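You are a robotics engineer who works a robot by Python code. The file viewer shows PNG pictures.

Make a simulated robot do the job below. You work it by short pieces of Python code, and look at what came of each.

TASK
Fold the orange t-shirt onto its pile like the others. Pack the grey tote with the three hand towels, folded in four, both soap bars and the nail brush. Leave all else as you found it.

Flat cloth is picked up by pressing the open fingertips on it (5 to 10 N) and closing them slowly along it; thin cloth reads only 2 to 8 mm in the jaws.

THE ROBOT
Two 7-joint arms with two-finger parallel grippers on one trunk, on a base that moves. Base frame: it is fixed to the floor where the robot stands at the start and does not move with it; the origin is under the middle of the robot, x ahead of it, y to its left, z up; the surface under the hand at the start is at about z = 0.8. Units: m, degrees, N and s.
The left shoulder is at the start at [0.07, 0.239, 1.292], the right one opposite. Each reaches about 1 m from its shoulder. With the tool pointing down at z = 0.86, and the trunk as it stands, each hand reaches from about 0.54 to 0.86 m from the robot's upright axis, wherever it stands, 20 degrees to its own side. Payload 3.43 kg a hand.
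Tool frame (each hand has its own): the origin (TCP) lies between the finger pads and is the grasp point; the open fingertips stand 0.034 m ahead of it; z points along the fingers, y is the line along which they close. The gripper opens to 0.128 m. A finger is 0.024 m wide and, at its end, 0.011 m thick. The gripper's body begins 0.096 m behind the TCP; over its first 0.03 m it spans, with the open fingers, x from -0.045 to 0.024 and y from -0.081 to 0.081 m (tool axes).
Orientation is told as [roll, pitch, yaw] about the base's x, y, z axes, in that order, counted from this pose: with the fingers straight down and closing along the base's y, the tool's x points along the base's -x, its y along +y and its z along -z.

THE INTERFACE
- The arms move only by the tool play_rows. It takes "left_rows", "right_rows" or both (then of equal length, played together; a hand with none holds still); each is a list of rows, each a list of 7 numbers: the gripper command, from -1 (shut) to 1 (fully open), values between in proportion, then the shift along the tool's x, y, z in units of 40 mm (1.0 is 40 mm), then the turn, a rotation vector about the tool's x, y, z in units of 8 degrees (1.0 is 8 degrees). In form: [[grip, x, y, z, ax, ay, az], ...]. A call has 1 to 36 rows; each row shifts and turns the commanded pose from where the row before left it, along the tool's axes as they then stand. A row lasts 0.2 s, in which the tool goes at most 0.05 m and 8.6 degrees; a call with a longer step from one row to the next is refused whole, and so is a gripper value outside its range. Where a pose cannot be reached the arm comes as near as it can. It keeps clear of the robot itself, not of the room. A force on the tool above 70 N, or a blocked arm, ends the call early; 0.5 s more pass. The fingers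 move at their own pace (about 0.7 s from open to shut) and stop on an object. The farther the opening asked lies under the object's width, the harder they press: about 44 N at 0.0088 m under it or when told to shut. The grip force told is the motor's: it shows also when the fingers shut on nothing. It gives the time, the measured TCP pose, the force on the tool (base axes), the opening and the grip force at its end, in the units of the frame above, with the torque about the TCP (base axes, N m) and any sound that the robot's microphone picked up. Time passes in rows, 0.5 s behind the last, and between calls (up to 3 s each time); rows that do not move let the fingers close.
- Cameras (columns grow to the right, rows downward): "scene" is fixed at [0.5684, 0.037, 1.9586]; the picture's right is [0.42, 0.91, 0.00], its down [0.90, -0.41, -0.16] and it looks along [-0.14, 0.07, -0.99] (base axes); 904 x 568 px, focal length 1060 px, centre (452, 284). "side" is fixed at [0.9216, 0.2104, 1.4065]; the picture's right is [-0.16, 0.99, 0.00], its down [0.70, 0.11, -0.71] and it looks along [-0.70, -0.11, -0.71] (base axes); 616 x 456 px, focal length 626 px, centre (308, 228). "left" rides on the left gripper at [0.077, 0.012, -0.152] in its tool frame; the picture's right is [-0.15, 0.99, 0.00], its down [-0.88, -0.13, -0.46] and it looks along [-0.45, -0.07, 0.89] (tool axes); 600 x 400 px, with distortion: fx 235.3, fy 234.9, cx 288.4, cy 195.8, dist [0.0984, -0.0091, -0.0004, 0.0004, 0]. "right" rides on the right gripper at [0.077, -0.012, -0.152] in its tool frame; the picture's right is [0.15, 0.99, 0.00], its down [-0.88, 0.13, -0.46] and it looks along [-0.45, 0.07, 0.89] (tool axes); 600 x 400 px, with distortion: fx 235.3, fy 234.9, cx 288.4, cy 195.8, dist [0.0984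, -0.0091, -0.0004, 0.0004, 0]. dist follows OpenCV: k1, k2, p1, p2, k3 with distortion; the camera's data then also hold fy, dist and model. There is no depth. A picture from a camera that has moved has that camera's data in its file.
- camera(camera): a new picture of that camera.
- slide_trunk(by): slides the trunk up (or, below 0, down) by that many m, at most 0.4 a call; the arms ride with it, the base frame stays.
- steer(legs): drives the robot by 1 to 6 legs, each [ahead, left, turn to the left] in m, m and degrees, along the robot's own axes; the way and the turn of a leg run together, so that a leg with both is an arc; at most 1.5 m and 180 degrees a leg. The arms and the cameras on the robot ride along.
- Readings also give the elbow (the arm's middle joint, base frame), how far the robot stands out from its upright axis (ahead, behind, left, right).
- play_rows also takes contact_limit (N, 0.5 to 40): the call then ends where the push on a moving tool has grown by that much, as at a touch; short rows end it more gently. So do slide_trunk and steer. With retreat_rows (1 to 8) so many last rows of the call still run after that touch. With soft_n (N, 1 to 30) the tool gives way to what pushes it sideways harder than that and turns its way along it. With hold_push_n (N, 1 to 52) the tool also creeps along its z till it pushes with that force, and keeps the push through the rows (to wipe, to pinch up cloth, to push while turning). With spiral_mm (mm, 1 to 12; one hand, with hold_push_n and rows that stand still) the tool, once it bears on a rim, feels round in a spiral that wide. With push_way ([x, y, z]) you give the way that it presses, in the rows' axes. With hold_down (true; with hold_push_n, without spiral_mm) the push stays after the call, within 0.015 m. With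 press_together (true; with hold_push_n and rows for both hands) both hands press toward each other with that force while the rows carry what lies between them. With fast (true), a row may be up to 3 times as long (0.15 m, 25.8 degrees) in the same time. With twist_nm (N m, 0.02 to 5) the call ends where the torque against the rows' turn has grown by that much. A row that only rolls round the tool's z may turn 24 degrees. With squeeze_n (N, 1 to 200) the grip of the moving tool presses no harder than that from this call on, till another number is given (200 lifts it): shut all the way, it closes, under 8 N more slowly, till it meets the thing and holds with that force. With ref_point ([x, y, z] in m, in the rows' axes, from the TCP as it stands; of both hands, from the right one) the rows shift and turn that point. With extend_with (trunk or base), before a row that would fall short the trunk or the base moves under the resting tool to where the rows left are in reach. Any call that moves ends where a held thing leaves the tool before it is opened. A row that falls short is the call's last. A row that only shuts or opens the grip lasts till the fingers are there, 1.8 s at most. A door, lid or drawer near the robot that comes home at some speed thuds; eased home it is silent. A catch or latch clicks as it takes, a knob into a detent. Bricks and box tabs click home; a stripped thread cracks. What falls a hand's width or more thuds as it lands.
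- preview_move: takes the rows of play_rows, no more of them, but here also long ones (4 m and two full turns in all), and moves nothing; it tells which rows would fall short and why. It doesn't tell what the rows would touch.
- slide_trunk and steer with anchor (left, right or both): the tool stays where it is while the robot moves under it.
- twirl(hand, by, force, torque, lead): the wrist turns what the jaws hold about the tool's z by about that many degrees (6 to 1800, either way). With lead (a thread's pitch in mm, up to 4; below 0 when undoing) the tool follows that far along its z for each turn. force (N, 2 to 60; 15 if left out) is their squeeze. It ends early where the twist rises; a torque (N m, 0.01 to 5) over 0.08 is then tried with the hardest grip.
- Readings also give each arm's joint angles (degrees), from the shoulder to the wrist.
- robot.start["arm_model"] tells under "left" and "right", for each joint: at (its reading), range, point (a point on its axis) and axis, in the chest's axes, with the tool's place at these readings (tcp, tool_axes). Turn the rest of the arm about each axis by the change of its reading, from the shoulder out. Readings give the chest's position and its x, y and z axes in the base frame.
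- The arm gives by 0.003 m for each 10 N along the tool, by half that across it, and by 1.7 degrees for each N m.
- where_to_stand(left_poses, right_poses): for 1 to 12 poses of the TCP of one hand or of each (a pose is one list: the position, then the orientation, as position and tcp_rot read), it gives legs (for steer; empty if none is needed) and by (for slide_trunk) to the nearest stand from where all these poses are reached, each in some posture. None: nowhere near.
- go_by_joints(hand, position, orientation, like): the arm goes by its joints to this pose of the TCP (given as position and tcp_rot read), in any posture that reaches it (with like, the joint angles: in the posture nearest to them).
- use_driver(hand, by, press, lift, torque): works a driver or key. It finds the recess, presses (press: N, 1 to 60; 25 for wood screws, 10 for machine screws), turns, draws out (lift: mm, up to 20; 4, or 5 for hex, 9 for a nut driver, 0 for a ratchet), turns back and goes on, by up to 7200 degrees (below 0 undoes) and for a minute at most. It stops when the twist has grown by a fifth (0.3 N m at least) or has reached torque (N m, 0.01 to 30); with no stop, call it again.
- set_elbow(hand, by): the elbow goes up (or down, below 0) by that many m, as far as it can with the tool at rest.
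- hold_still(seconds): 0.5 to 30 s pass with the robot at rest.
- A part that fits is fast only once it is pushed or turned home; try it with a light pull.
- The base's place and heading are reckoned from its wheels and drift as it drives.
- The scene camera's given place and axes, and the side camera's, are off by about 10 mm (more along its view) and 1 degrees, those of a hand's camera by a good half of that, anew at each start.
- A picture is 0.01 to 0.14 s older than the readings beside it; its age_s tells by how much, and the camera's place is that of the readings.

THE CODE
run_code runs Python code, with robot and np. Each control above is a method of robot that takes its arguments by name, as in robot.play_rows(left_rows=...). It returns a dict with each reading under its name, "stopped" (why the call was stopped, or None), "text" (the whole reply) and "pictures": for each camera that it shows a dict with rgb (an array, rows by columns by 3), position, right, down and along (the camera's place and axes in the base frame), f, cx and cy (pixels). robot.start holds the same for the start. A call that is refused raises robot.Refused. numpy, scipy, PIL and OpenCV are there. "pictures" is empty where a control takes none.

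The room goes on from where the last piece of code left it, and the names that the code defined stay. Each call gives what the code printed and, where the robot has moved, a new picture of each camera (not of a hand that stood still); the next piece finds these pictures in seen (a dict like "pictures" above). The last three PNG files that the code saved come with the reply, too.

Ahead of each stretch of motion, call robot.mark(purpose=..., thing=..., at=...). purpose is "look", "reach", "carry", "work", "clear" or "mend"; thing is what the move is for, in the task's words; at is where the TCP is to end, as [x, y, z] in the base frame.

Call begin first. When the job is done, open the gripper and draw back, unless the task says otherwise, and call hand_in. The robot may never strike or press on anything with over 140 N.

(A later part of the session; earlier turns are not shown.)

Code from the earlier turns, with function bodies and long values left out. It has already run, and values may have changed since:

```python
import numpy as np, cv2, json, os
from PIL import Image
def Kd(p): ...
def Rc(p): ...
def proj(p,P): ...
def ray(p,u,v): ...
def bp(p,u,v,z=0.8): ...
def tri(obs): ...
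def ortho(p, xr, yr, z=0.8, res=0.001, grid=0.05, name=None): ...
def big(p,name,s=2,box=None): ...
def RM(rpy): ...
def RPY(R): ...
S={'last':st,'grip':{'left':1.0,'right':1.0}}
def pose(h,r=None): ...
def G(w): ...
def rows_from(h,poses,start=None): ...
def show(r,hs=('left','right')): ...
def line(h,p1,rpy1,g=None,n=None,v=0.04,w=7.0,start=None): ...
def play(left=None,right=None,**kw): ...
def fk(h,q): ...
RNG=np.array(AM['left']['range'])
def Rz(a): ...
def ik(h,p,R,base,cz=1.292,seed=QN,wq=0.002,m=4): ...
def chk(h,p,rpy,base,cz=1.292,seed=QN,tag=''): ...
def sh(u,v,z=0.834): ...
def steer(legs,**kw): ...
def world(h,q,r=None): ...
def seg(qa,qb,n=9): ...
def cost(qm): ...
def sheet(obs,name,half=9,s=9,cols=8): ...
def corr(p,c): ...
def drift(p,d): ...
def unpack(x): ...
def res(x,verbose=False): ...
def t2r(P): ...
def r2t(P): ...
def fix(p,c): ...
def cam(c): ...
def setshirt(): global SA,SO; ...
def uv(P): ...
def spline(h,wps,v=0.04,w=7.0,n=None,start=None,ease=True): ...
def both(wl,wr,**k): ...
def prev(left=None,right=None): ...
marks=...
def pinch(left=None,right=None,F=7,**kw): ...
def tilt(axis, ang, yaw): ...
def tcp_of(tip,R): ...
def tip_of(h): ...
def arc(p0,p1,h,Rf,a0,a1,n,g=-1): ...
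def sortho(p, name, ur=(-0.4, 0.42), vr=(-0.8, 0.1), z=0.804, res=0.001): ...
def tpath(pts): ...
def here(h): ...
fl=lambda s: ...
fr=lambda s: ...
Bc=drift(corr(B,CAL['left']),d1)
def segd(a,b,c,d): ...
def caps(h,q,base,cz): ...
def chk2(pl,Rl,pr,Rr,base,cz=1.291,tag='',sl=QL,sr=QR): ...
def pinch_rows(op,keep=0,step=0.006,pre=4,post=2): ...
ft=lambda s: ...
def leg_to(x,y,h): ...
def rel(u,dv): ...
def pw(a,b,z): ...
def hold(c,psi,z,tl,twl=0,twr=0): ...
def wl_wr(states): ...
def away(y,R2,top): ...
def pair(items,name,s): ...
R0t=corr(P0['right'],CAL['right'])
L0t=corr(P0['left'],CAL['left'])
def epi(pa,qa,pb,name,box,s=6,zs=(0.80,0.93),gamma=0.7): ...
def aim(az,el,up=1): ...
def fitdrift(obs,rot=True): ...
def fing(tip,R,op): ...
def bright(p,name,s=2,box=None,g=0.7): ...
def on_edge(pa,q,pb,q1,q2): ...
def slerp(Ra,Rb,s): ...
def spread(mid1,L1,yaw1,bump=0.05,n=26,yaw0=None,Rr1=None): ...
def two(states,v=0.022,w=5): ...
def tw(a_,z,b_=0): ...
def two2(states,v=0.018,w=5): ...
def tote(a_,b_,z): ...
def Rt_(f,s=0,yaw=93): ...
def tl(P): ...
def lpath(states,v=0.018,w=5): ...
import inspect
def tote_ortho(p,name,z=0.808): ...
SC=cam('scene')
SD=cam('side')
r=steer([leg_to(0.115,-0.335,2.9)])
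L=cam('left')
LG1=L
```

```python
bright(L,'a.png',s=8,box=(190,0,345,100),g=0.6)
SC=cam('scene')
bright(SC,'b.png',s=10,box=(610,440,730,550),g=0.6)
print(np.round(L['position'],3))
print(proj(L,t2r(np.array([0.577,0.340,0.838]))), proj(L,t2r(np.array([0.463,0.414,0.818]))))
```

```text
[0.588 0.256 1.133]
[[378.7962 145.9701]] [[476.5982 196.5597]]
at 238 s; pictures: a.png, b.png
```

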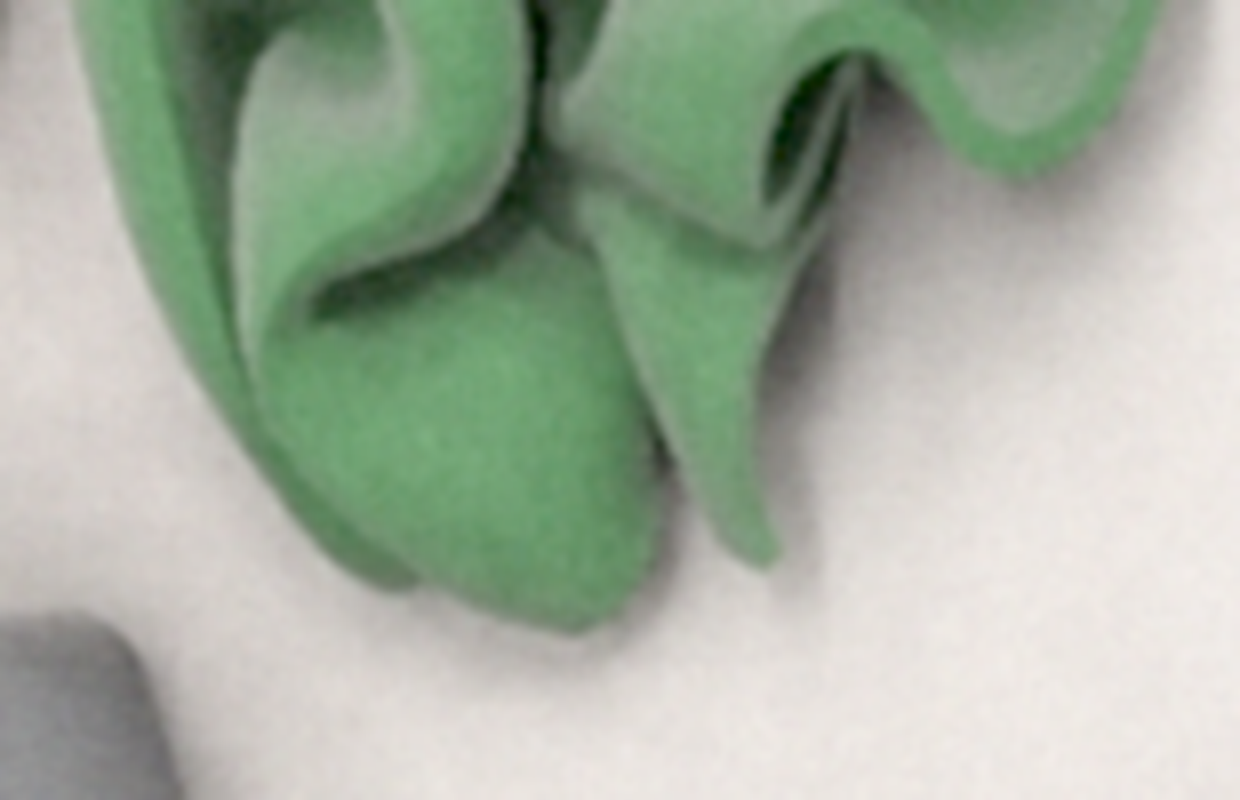

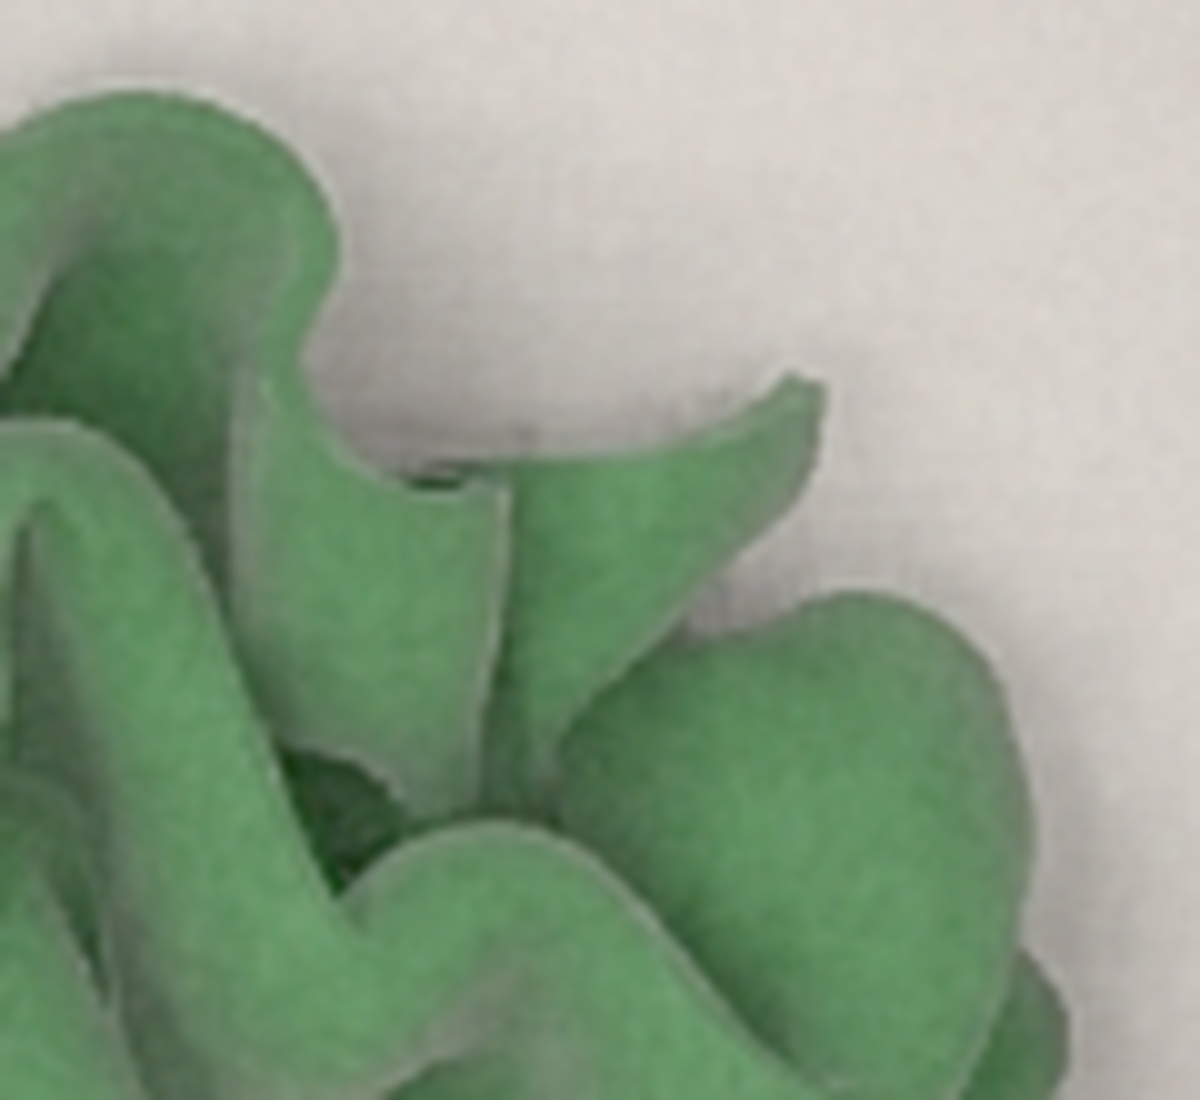

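```python
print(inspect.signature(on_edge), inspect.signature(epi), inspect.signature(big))
def px(box,s,x,y): return (box[0]+(x+.5)/s-.5, box[1]+(y+.5)/s-.5)
def told(p):
    q=dict(p); o=t2r(np.array(p['position'])); 
    for k in('right','down','along'): q[k]=t2r(np.array(p['position'])+np.array(p[k]))-o
    q['position']=o; return q
L0_=told(L0t); Bc_=told(Bc)
bL=(190,0); bS=(610,440)
tipG,res=tri([(LG1,*px(bL,8,768,565)),(SC,*px(bS,10,810,378)),(L0_,*px((100,190),6,882,403)),(Bc_,*px((370,50),5,1103,425))]); print(tipG,res)
def curve3(pa,ptsa,pb,polyb):
    out=[]
    for (u,v) in ptsa:
        r=ray(pa,u,v); o=np.array(pa['position']); zs=np.arange(0.795,0.90,0.0005); P=o+np.outer((zs-o[2])/r[2],r); uv=proj(pb,P)
        pl=np.array(polyb); dd=np.concatenate([np.linspace(pl[i],pl[i+1],30) for i in range(len(pl)-1)])
        d=np.linalg.norm(uv[:,None]-dd[None],axis=2).min(1); i=d.argmin(); out.append(P[i]); print(P[i].round(4),round(d[i],2))
    return np.array(out)
e1S=[px(bS,10,*a) for a in [(790,375),(740,415),(680,445),(600,457),(510,460),(440,463)]]
e2S=[px(bS,10,*a) for a in [(825,390),(815,470),(750,550),(690,615),(600,695),(555,760)]]
print('edge 1 / Bc'); E1=curve3(SC,e1S,Bc_,[px((370,50),5,*a) for a in [(1100,418),(1060,430),(1020,430),(985,423)]])
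print('edge 2 / Bc'); E2=curve3(SC,e2S,Bc_,[px((370,50),5,*a) for a in [(1105,435),(1050,465),(980,497),(900,525),(830,548)]])
print('edge 1 / LG1'); curve3(SC,e1S,LG1,[px(bL,8,*a) for a in [(780,555),(758,470),(757,390),(785,300),(830,220),(860,80)]])
print('edge 2 / LG1'); curve3(SC,e2S,LG1,[px(bL,8,*a) for a in [(755,572),(715,530),(665,430),(620,320),(585,220)]])
marks(L0_,list(E1)+list(E2),'a.png',s=6)
im=Image.open('a.png').crop((6*200,6*220,6*290,6*300)).resize((1080,960)); im.save('a.png')
```

```text
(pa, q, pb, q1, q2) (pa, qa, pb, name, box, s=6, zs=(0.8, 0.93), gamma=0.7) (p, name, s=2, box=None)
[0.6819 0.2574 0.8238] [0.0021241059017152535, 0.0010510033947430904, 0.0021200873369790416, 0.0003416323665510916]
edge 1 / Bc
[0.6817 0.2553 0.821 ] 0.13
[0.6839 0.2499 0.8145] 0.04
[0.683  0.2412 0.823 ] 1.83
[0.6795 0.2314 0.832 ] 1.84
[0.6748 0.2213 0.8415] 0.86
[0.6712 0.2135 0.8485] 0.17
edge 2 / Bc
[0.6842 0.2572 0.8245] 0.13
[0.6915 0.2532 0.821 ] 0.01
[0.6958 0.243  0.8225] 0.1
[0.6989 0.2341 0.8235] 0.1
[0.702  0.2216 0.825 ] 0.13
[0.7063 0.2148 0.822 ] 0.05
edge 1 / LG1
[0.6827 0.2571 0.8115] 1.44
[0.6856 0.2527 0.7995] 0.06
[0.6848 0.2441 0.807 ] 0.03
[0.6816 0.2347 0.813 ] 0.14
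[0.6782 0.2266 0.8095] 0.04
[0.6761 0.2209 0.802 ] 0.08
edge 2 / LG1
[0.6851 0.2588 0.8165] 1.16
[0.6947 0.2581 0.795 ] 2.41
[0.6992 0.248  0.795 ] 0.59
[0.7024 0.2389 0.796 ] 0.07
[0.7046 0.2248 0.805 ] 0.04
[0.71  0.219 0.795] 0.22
at 238 s; pictures: a.png
```

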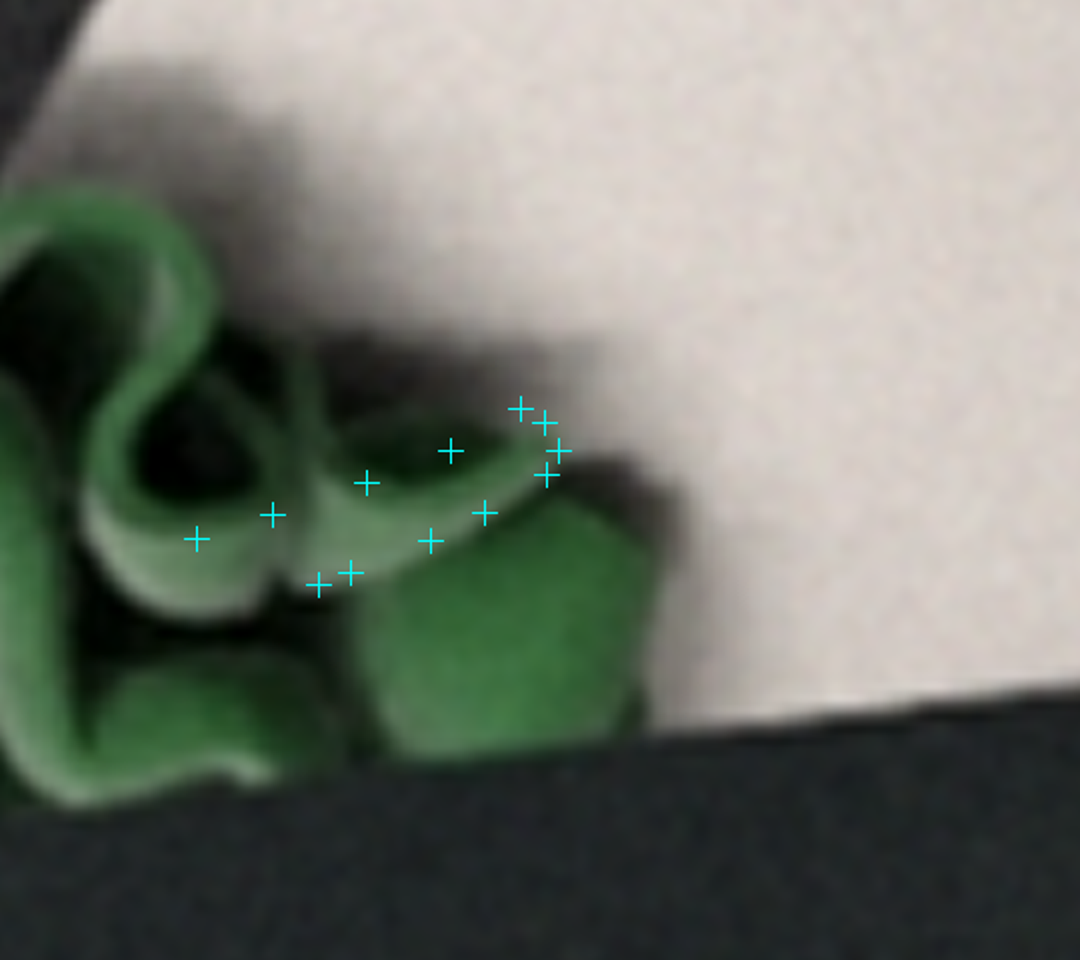

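```python
Rg=Rt_(4,-25,98); tg=np.array([0.686,0.237,0.811]); zg=Rg[:,2]
pre=tg-zg*0.075+np.array([0,0.008,0])
q0=np.array(S['last']['left_joint angles']); bs=tuple(S['last']['robot x, y, heading'])
for P in [pre,tg]:
    q,e,ea,el=ik('left',tcp_of(P,Rg),Rg,bs,1.39,q0); _,_,pts,_=fk('left',q); B_=Rz(bs[2]); c_=np.array([bs[0],bs[1],1.39])
    print(P.round(3),q.round(0),round(e,4),el.round(3),[(B_@p_+c_).round(3) for p_ in pts[4:]])
robot.mark(purpose="reach", thing="green hand towel", at=[float(v) for v in tcp_of(tg,Rg)])
rows=spline('left',[(tcp_of(pre,Rg),Rg,0.032)],v=0.025,w=6)
if prev(left=rows):
    r=play(left=rows); show(r,['left'])
    L=cam('left'); LG2=L; 
    q=dict(L); q['rgb']=np.clip(255*(L['rgb']/255.)**0.6,0,255).astype(np.uint8); marks(q,[tipG]+fing(tg,Rg,0.032),'a.png',s=2)
    bright(L,'b.png',s=6,box=(200,60,380,220),g=0.6)
```

```text
[0.679 0.276 0.879] [ 45.  59. -54.  51. 101. -76.  77.] 0.0 [0.35  0.276 1.23 ] [array([0.433, 0.328, 1.192]), array([0.645, 0.384, 1.127]), array([0.65 , 0.362, 1.077])]
[0.686 0.237 0.811] [ 41.  53. -54.  48. 100. -71.  76.] 0.0 [0.364 0.25  1.193] [array([0.445, 0.297, 1.144]), array([0.652, 0.345, 1.059]), array([0.657, 0.322, 1.009])]
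every row is in reach
t 240.5 stopped: None base [0.1189, -0.3305, 2.6] chest z 1.3912 out [0.64, 0.3, 0.75, 0.69]
  left [0.6759, 0.2902, 0.9104] [-1.7, 25.3, 98.4] F [0.0, 0.1, 0.9] open 0.0316 gf 0.0 elb [0.351, 0.275, 1.235] q [46.0, 58.9, -56.4, 51.1, 103.1, -75.1, 76.4]
at 241 s; pictures: scene, left, side, a.png, b.png
```

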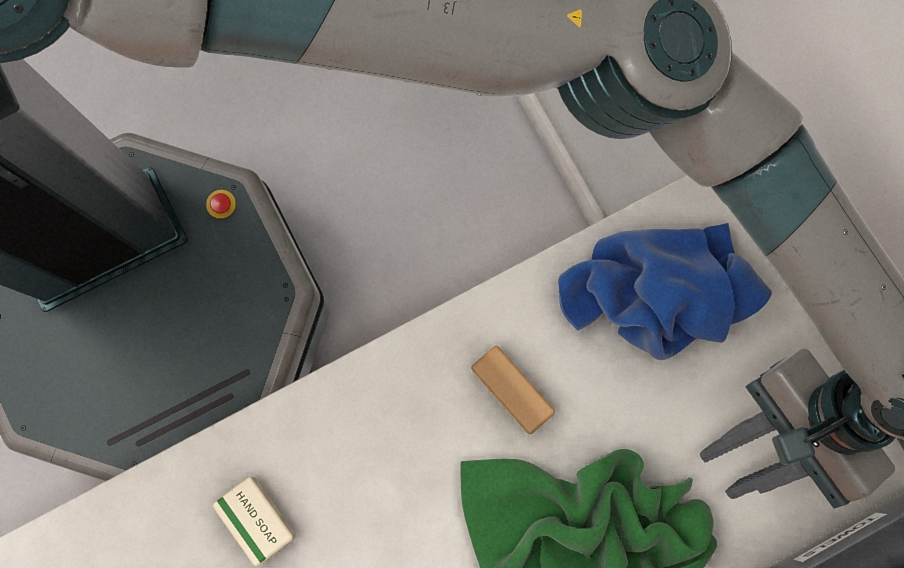

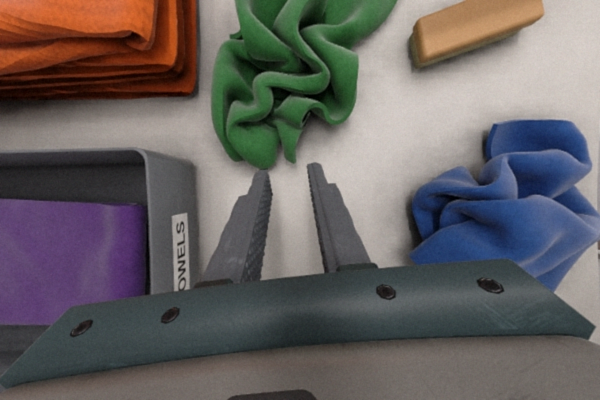

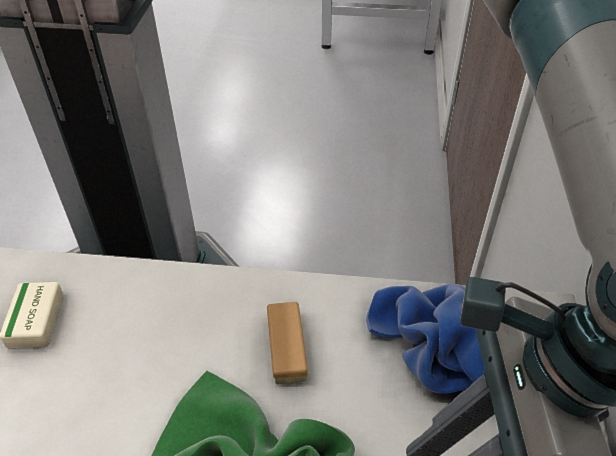

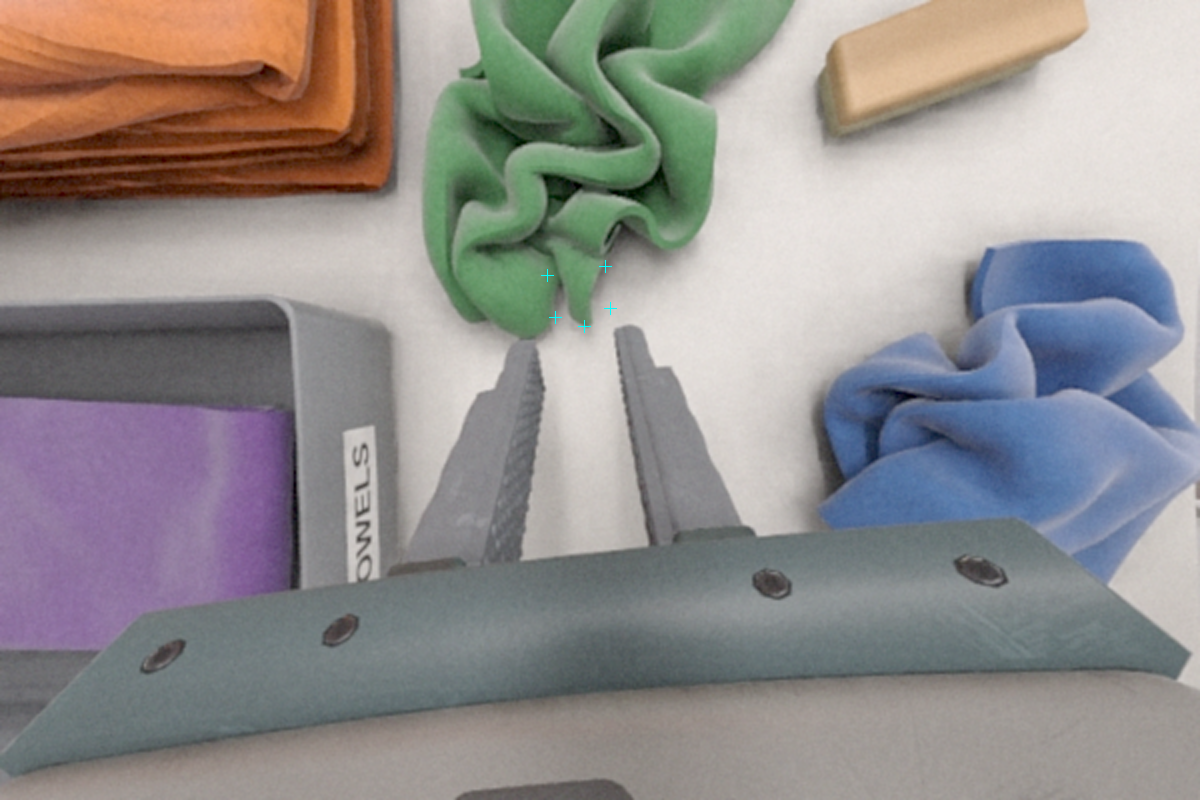

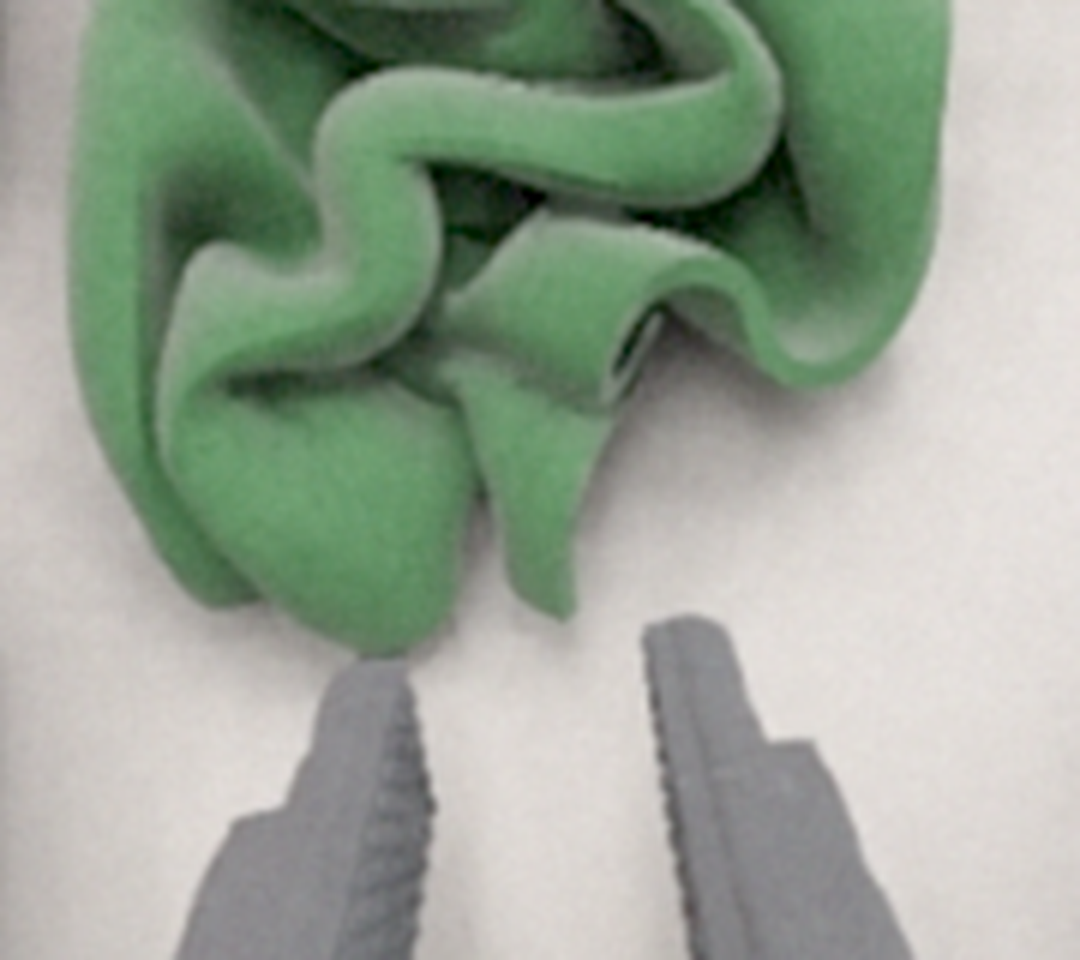

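```python
c2,res=tri([(LG1,*px(bL,8,768,565)),(LG2,*px((200,60),6,567,617)),(L0_,*px((100,190),6,882,403))]); print(c2,res)
tg=np.array([0.6815,0.2375,0.8105]); 
rows=tpath([here('left'),(np.array([0.678,0.268,0.845]),Rg,0.032,2),(np.array([0.679,0.255,0.820]),Rg,0.032,2),(tg,Rg,0.032,3)])
if prev(left=rows):
    r=play(left=rows); show(r,['left'])
    L=cam('left'); bright(L,'b.png',s=6,box=(200,80,380,240),g=0.6)
```

```text
[0.679  0.2582 0.8287] [0.0011802596511638398, 0.0009106403446779309, 0.00200654377994019]
every row is in reach
t 242.5 stopped: None base [0.1189, -0.3305, 2.6] chest z 1.3912 out [0.64, 0.3, 0.72, 0.69]
  left [0.6776, 0.2517, 0.8411] [-1.7, 25.2, 98.4] F [0.2, 0.5, 0.9] open 0.0316 gf 0.1 elb [0.361, 0.251, 1.197] q [41.5, 53.5, -56.0, 48.5, 101.5, -69.3, 75.6]
at 242 s; pictures: scene, left, side, b.png
```

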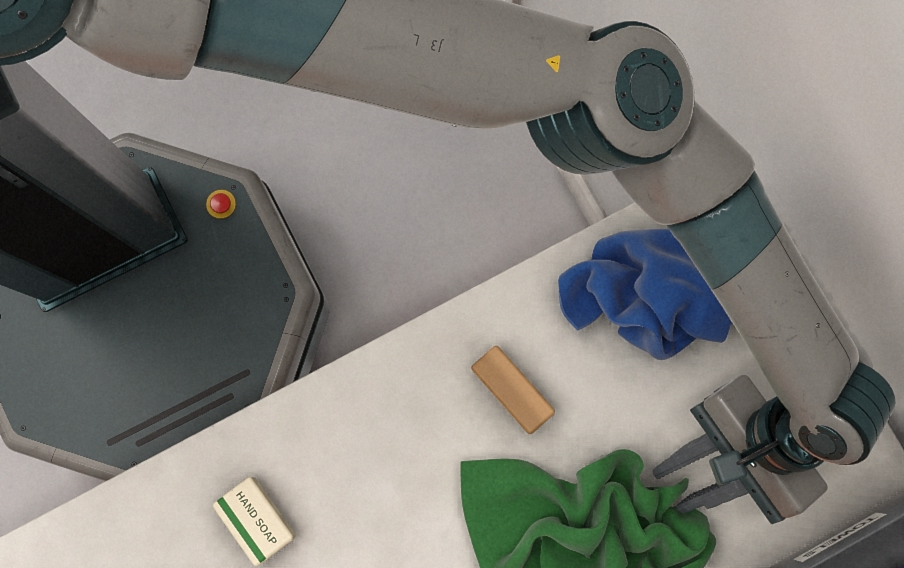

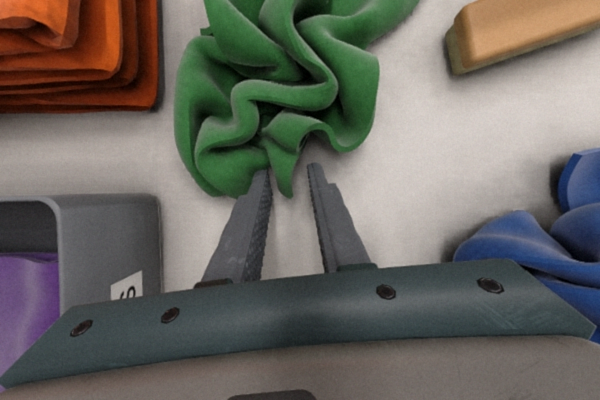

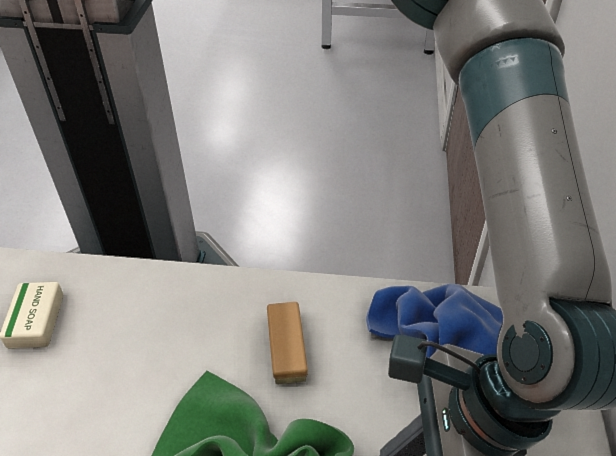

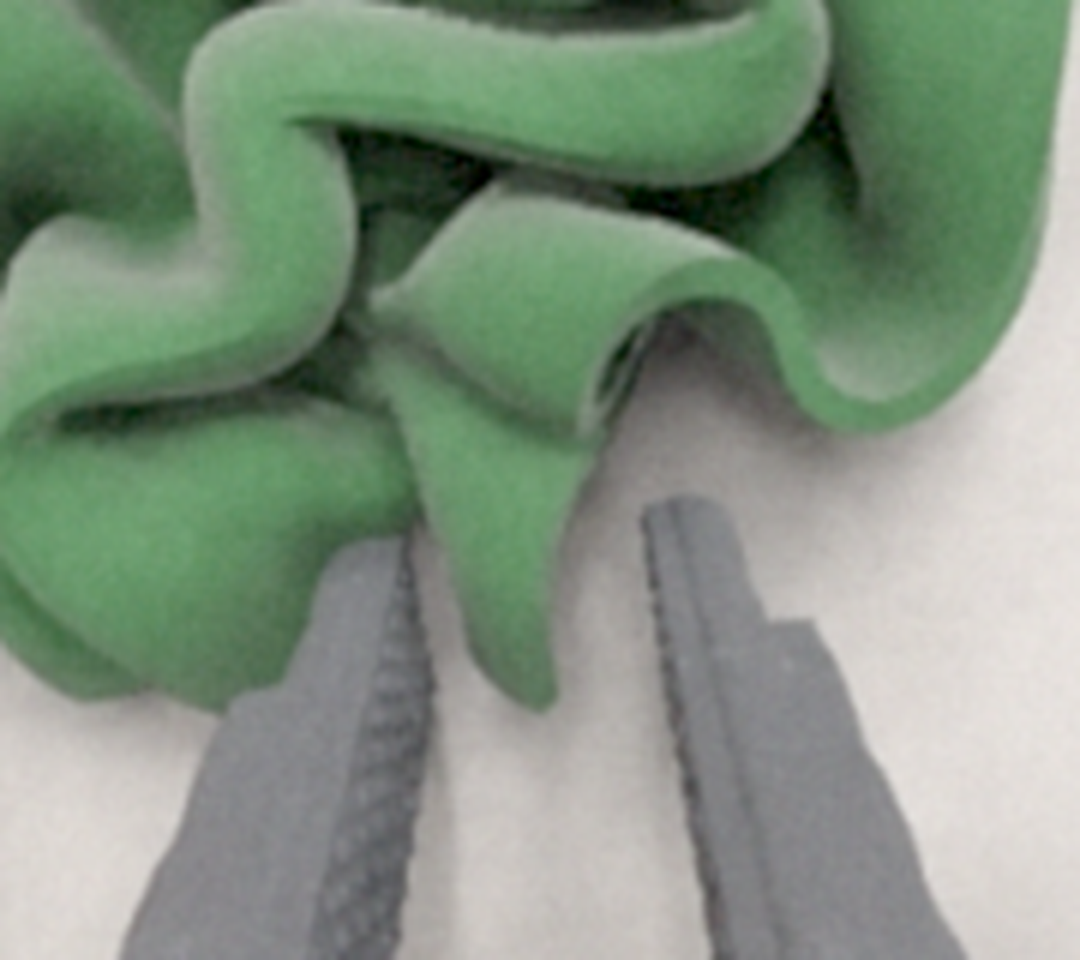

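```python
tg2=tg+np.array([0.0015,-0.003,-0.0005])
rows=tpath([here('left'),(tg2,Rg,0.016,2),(tg2,Rg,0,3)])
r=play(left=rows); show(r,['left'])
L=cam('left'); bright(L,'b.png',s=6,box=(200,80,380,240),g=0.6)
```

```text
t 244.1 stopped: None base [0.1189, -0.3305, 2.6] chest z 1.3912 out [0.65, 0.3, 0.71, 0.69]
  left [0.6797, 0.249, 0.8411] [-1.6, 25.3, 98.5] F [0.2, 0.6, 0.6] open 0.0028 gf 43.7 elb [0.362, 0.25, 1.196] q [41.7, 53.2, -56.0, 48.4, 101.3, -69.4, 76.1]
at 244 s; pictures: scene, left, side, b.png
```

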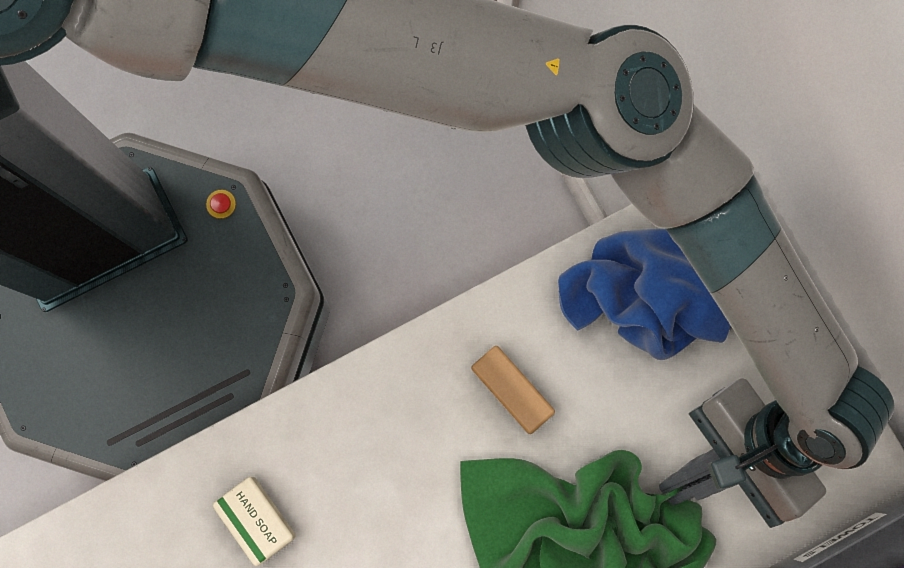

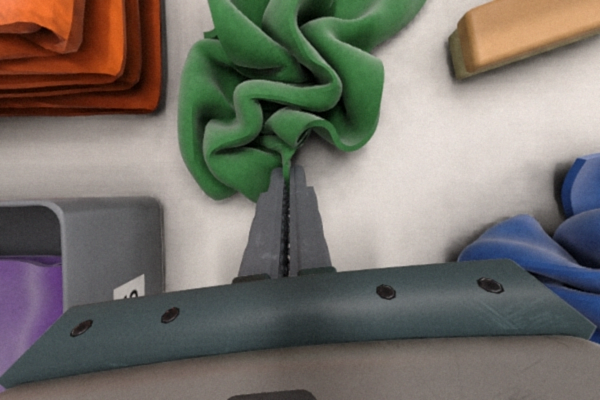

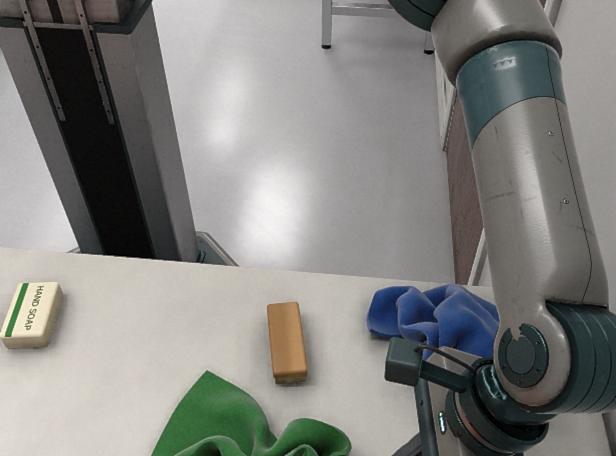

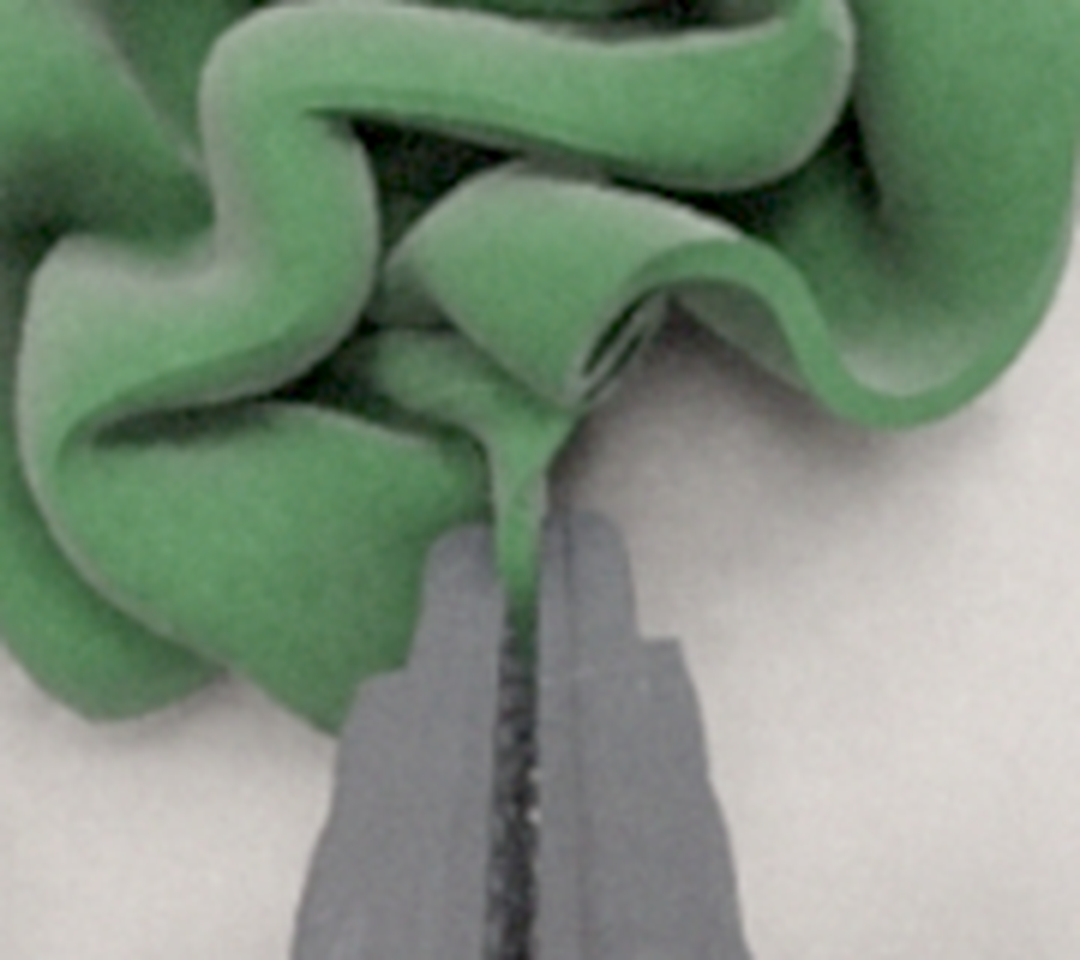

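```python
q=np.array(S['last']['left_joint angles']); bs=tuple(S['last']['robot x, y, heading'])
for P,R in [((0.68,0.2,1.0),Rt_(4,-15,95)),((0.67,0.15,1.2),Rt_(8,-10,90)),((0.64,0.10,1.33),Rt_(10,-15,85)),((0.555,-0.01,1.37),Rt_(0,-15,75)),((0.555,-0.01,1.37),Rt_(0,0,93)),((0.6,-0.1,1.27),Rt_(0,0,93)),
            (tw(0,1.16,0.18),Rt_(0)),(tw(0.105,1.052,0.184),Rt_(-8)),(tw(0.225,0.925,0.184),Rt_(0)),(tw(0.135,0.875,0.182),Rt_(23)),(tw(0.10,0.823,0.182),Rt_(32))]:
    q,e,ea,el=ik('left',tcp_of(np.array(P),R),R,bs,1.39,q); print(np.round(P,3),q.round(0),round(e,4),round(ea,1),el.round(3))
print(RNG)
```

```text
[0.68 0.2  1.  ] [ 51.  68. -55.  86.  90. -80. 106.] 0.0 0.0 [0.32  0.309 1.287]
[0.67 0.15 1.2 ] [ 69.  69. -50. 103.  91. -99. 120.] 0.0 0.0 [0.335 0.314 1.346]
[0.64 0.1  1.33] [  82.   66.  -45.  106.  103. -109.  127.] 0.0 0.0 [0.358 0.307 1.386]
[ 0.555 -0.01   1.37 ] [  95.   60.  -53.  116.  121. -111.  140.] 0.0 0.0 [0.397 0.284 1.432]
[ 0.555 -0.01   1.37 ] [ 114.   56.  -78.  118.  119. -111.  160.] 0.0 0.0 [0.404 0.262 1.508]
[ 0.6  -0.1   1.27] [ 104.   45.  -83.  120.  108. -100.  168.] 0.0 0.0 [0.48  0.21  1.477]
[ 0.626 -0.19   1.16 ] [ 123.   25. -126.  118.  110.  -60.  168.] 0.0 0.0 [0.516 0.089 1.593]
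[ 0.731 -0.181  1.052] [ 105.   20. -126.   88.  115.  -65.  146.] 0.0 0.0 [0.576 0.054 1.479]
[ 0.85  -0.175  0.925] [  89.   11. -127.   58.  111.  -59.  133.] 0.0 0.0 [ 0.601 -0.012  1.364]
[ 0.761 -0.181  0.875] [ 61.  29. -91.  99.  40. -74. 168.] 0.0 0.0 [0.511 0.112 1.201]
[ 0.726 -0.183  0.823] [ 43.  30. -81. 103.  16. -76. 168.] 0.0 0.0 [0.44  0.112 1.112]
[[ -66.  170.]
 [ -23.  147.]
 [-147.  147.]
 [   2.  144.]
 [-164.  164.]
 [-115.  115.]
 [-172.  172.]]
at 244 s; pictures: none, as the robot has not moved
```

```python
def seq(y1,y2):
    W=[((0.68,0.2,1.0),Rt_(4,-15,95)),((0.67,0.15,1.2),Rt_(8,-10,90)),((0.64,0.10,1.33),Rt_(10,-15,85)),((0.555,-0.01,1.37),Rt_(0,-10,70)),((0.6,-0.1,1.27),Rt_(0,0,y1)),
            (tw(0,1.16,0.18),Rt_(0,0,y1)),(tw(0.105,1.052,0.184),Rt_(-8,0,y1)),(tw(0.225,0.925,0.184),Rt_(0,0,y2)),(tw(0.135,0.875,0.182),Rt_(23,0,y2)),(tw(0.10,0.823,0.182),Rt_(32,0,y2))]
    return [(tcp_of(np.array(P),R),R,-1) for P,R in W]
for y1,y2 in [(93,93),(80,80),(70,70),(60,60)]:
    print(y1,y2); prev(left=seq(y1,y2))
```

```text
93 93
every row is in reach
80 80
every row is in reach
70 70
every row is in reach
60 60
every row is in reach
at 246 s; pictures: scene, side
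```

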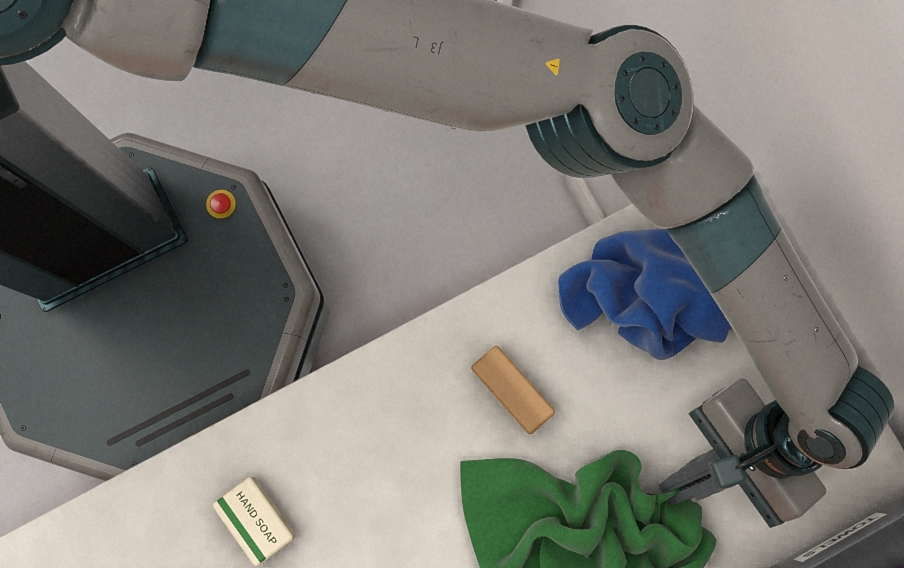

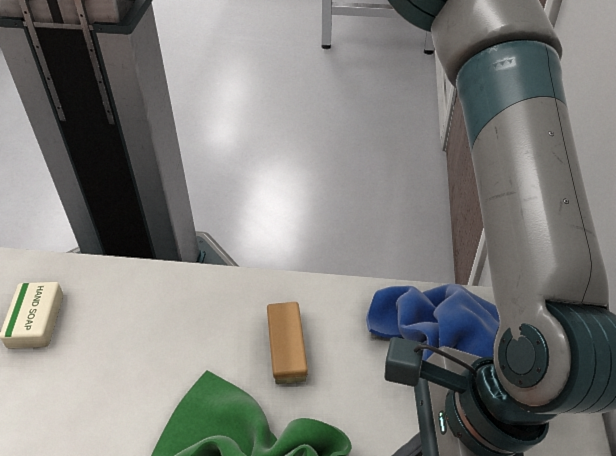

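```python
Rh=Rt_(0,-10,75); th=np.array([0.555,-0.01,1.37])
robot.mark(purpose="work", thing="green hand towel", at=[float(v) for v in tcp_of(th,Rh)])
W=[((0.682,0.232,0.87),Rt_(4,-22,97)),((0.68,0.20,1.0),Rt_(4,-15,95)),((0.675,0.15,1.2),Rt_(8,-10,90)),((0.64,0.09,1.335),Rt_(6,-12,83)),(th,Rh)]
l=spline('left',[(tcp_of(np.array(P),R),R,None) for P,R in W],v=0.032,w=6)
Rw=aim(75,25); tw_=np.array([0.50,-0.33,1.02])
rr=spline('right',[(tcp_of(tw_,Rw),Rw,0.055)],n=len(l))
print(len(l))
if prev(left=l,right=rr):
    r=play(left=l,right=rr); show(r,['left','right'])
    r=robot.hold_still(seconds=1.5); S['last']=r
```

```text
25
every row is in reach
t 251.9 stopped: None base [0.1188, -0.3305, 2.6] chest z 1.391 out [0.52, 0.3, 0.68, 0.65]
  left [0.5565, -0.0054, 1.4038] [-3.0, 9.4, 75.2] F [0.4, 0.3, -0.1] open 0.0028 gf 44.0 elb [0.383, 0.282, 1.479] q [109.2, 60.6, -71.8, 117.0, 120.8, -106.6, 138.5]
  right [0.492, -0.36, 1.0345] [0.1, 65.1, -105.1] F [-0.8, 2.6, 2.6] open 0.0568 gf 0.0 elb [0.3331, -0.89, 1.145] q [22.9, 54.5, -66.1, 137.8, -141.8, 27.3, 3.3]
at 253 s; pictures: scene, right, left, side
```

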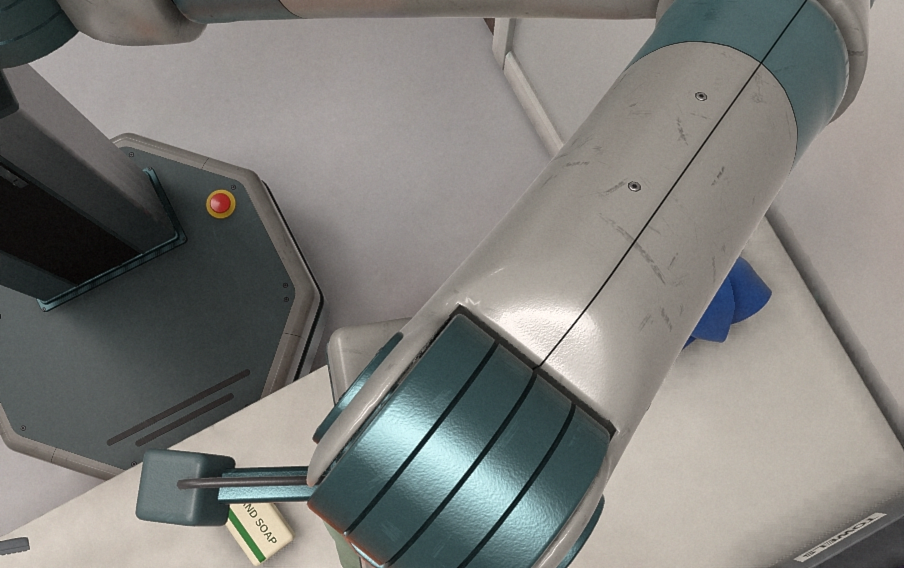

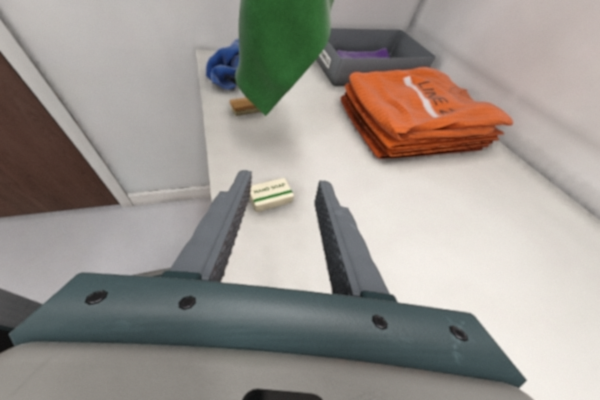

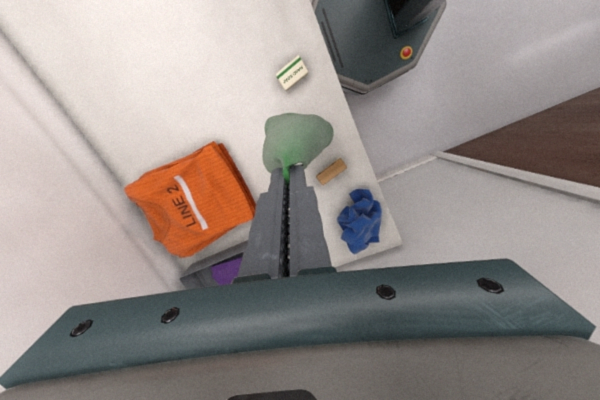

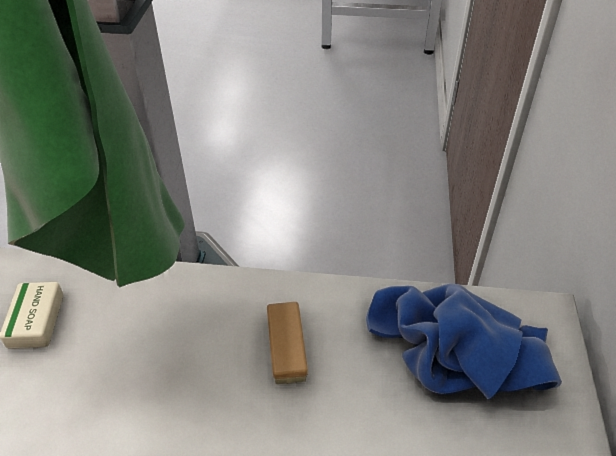

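```python
L=cam('left'); Rr=cam('right'); SD=cam('side')
bright(SD,'a.png',s=4,box=(0,0,220,300),g=0.55)
bright(Rr,'b.png',s=7,box=(210,0,360,130),g=0.55)
bright(L,'c.png',s=9,box=(245,100,350,190),g=0.6)
```

```text
at 256 s; pictures: a.png, b.png, c.png
```

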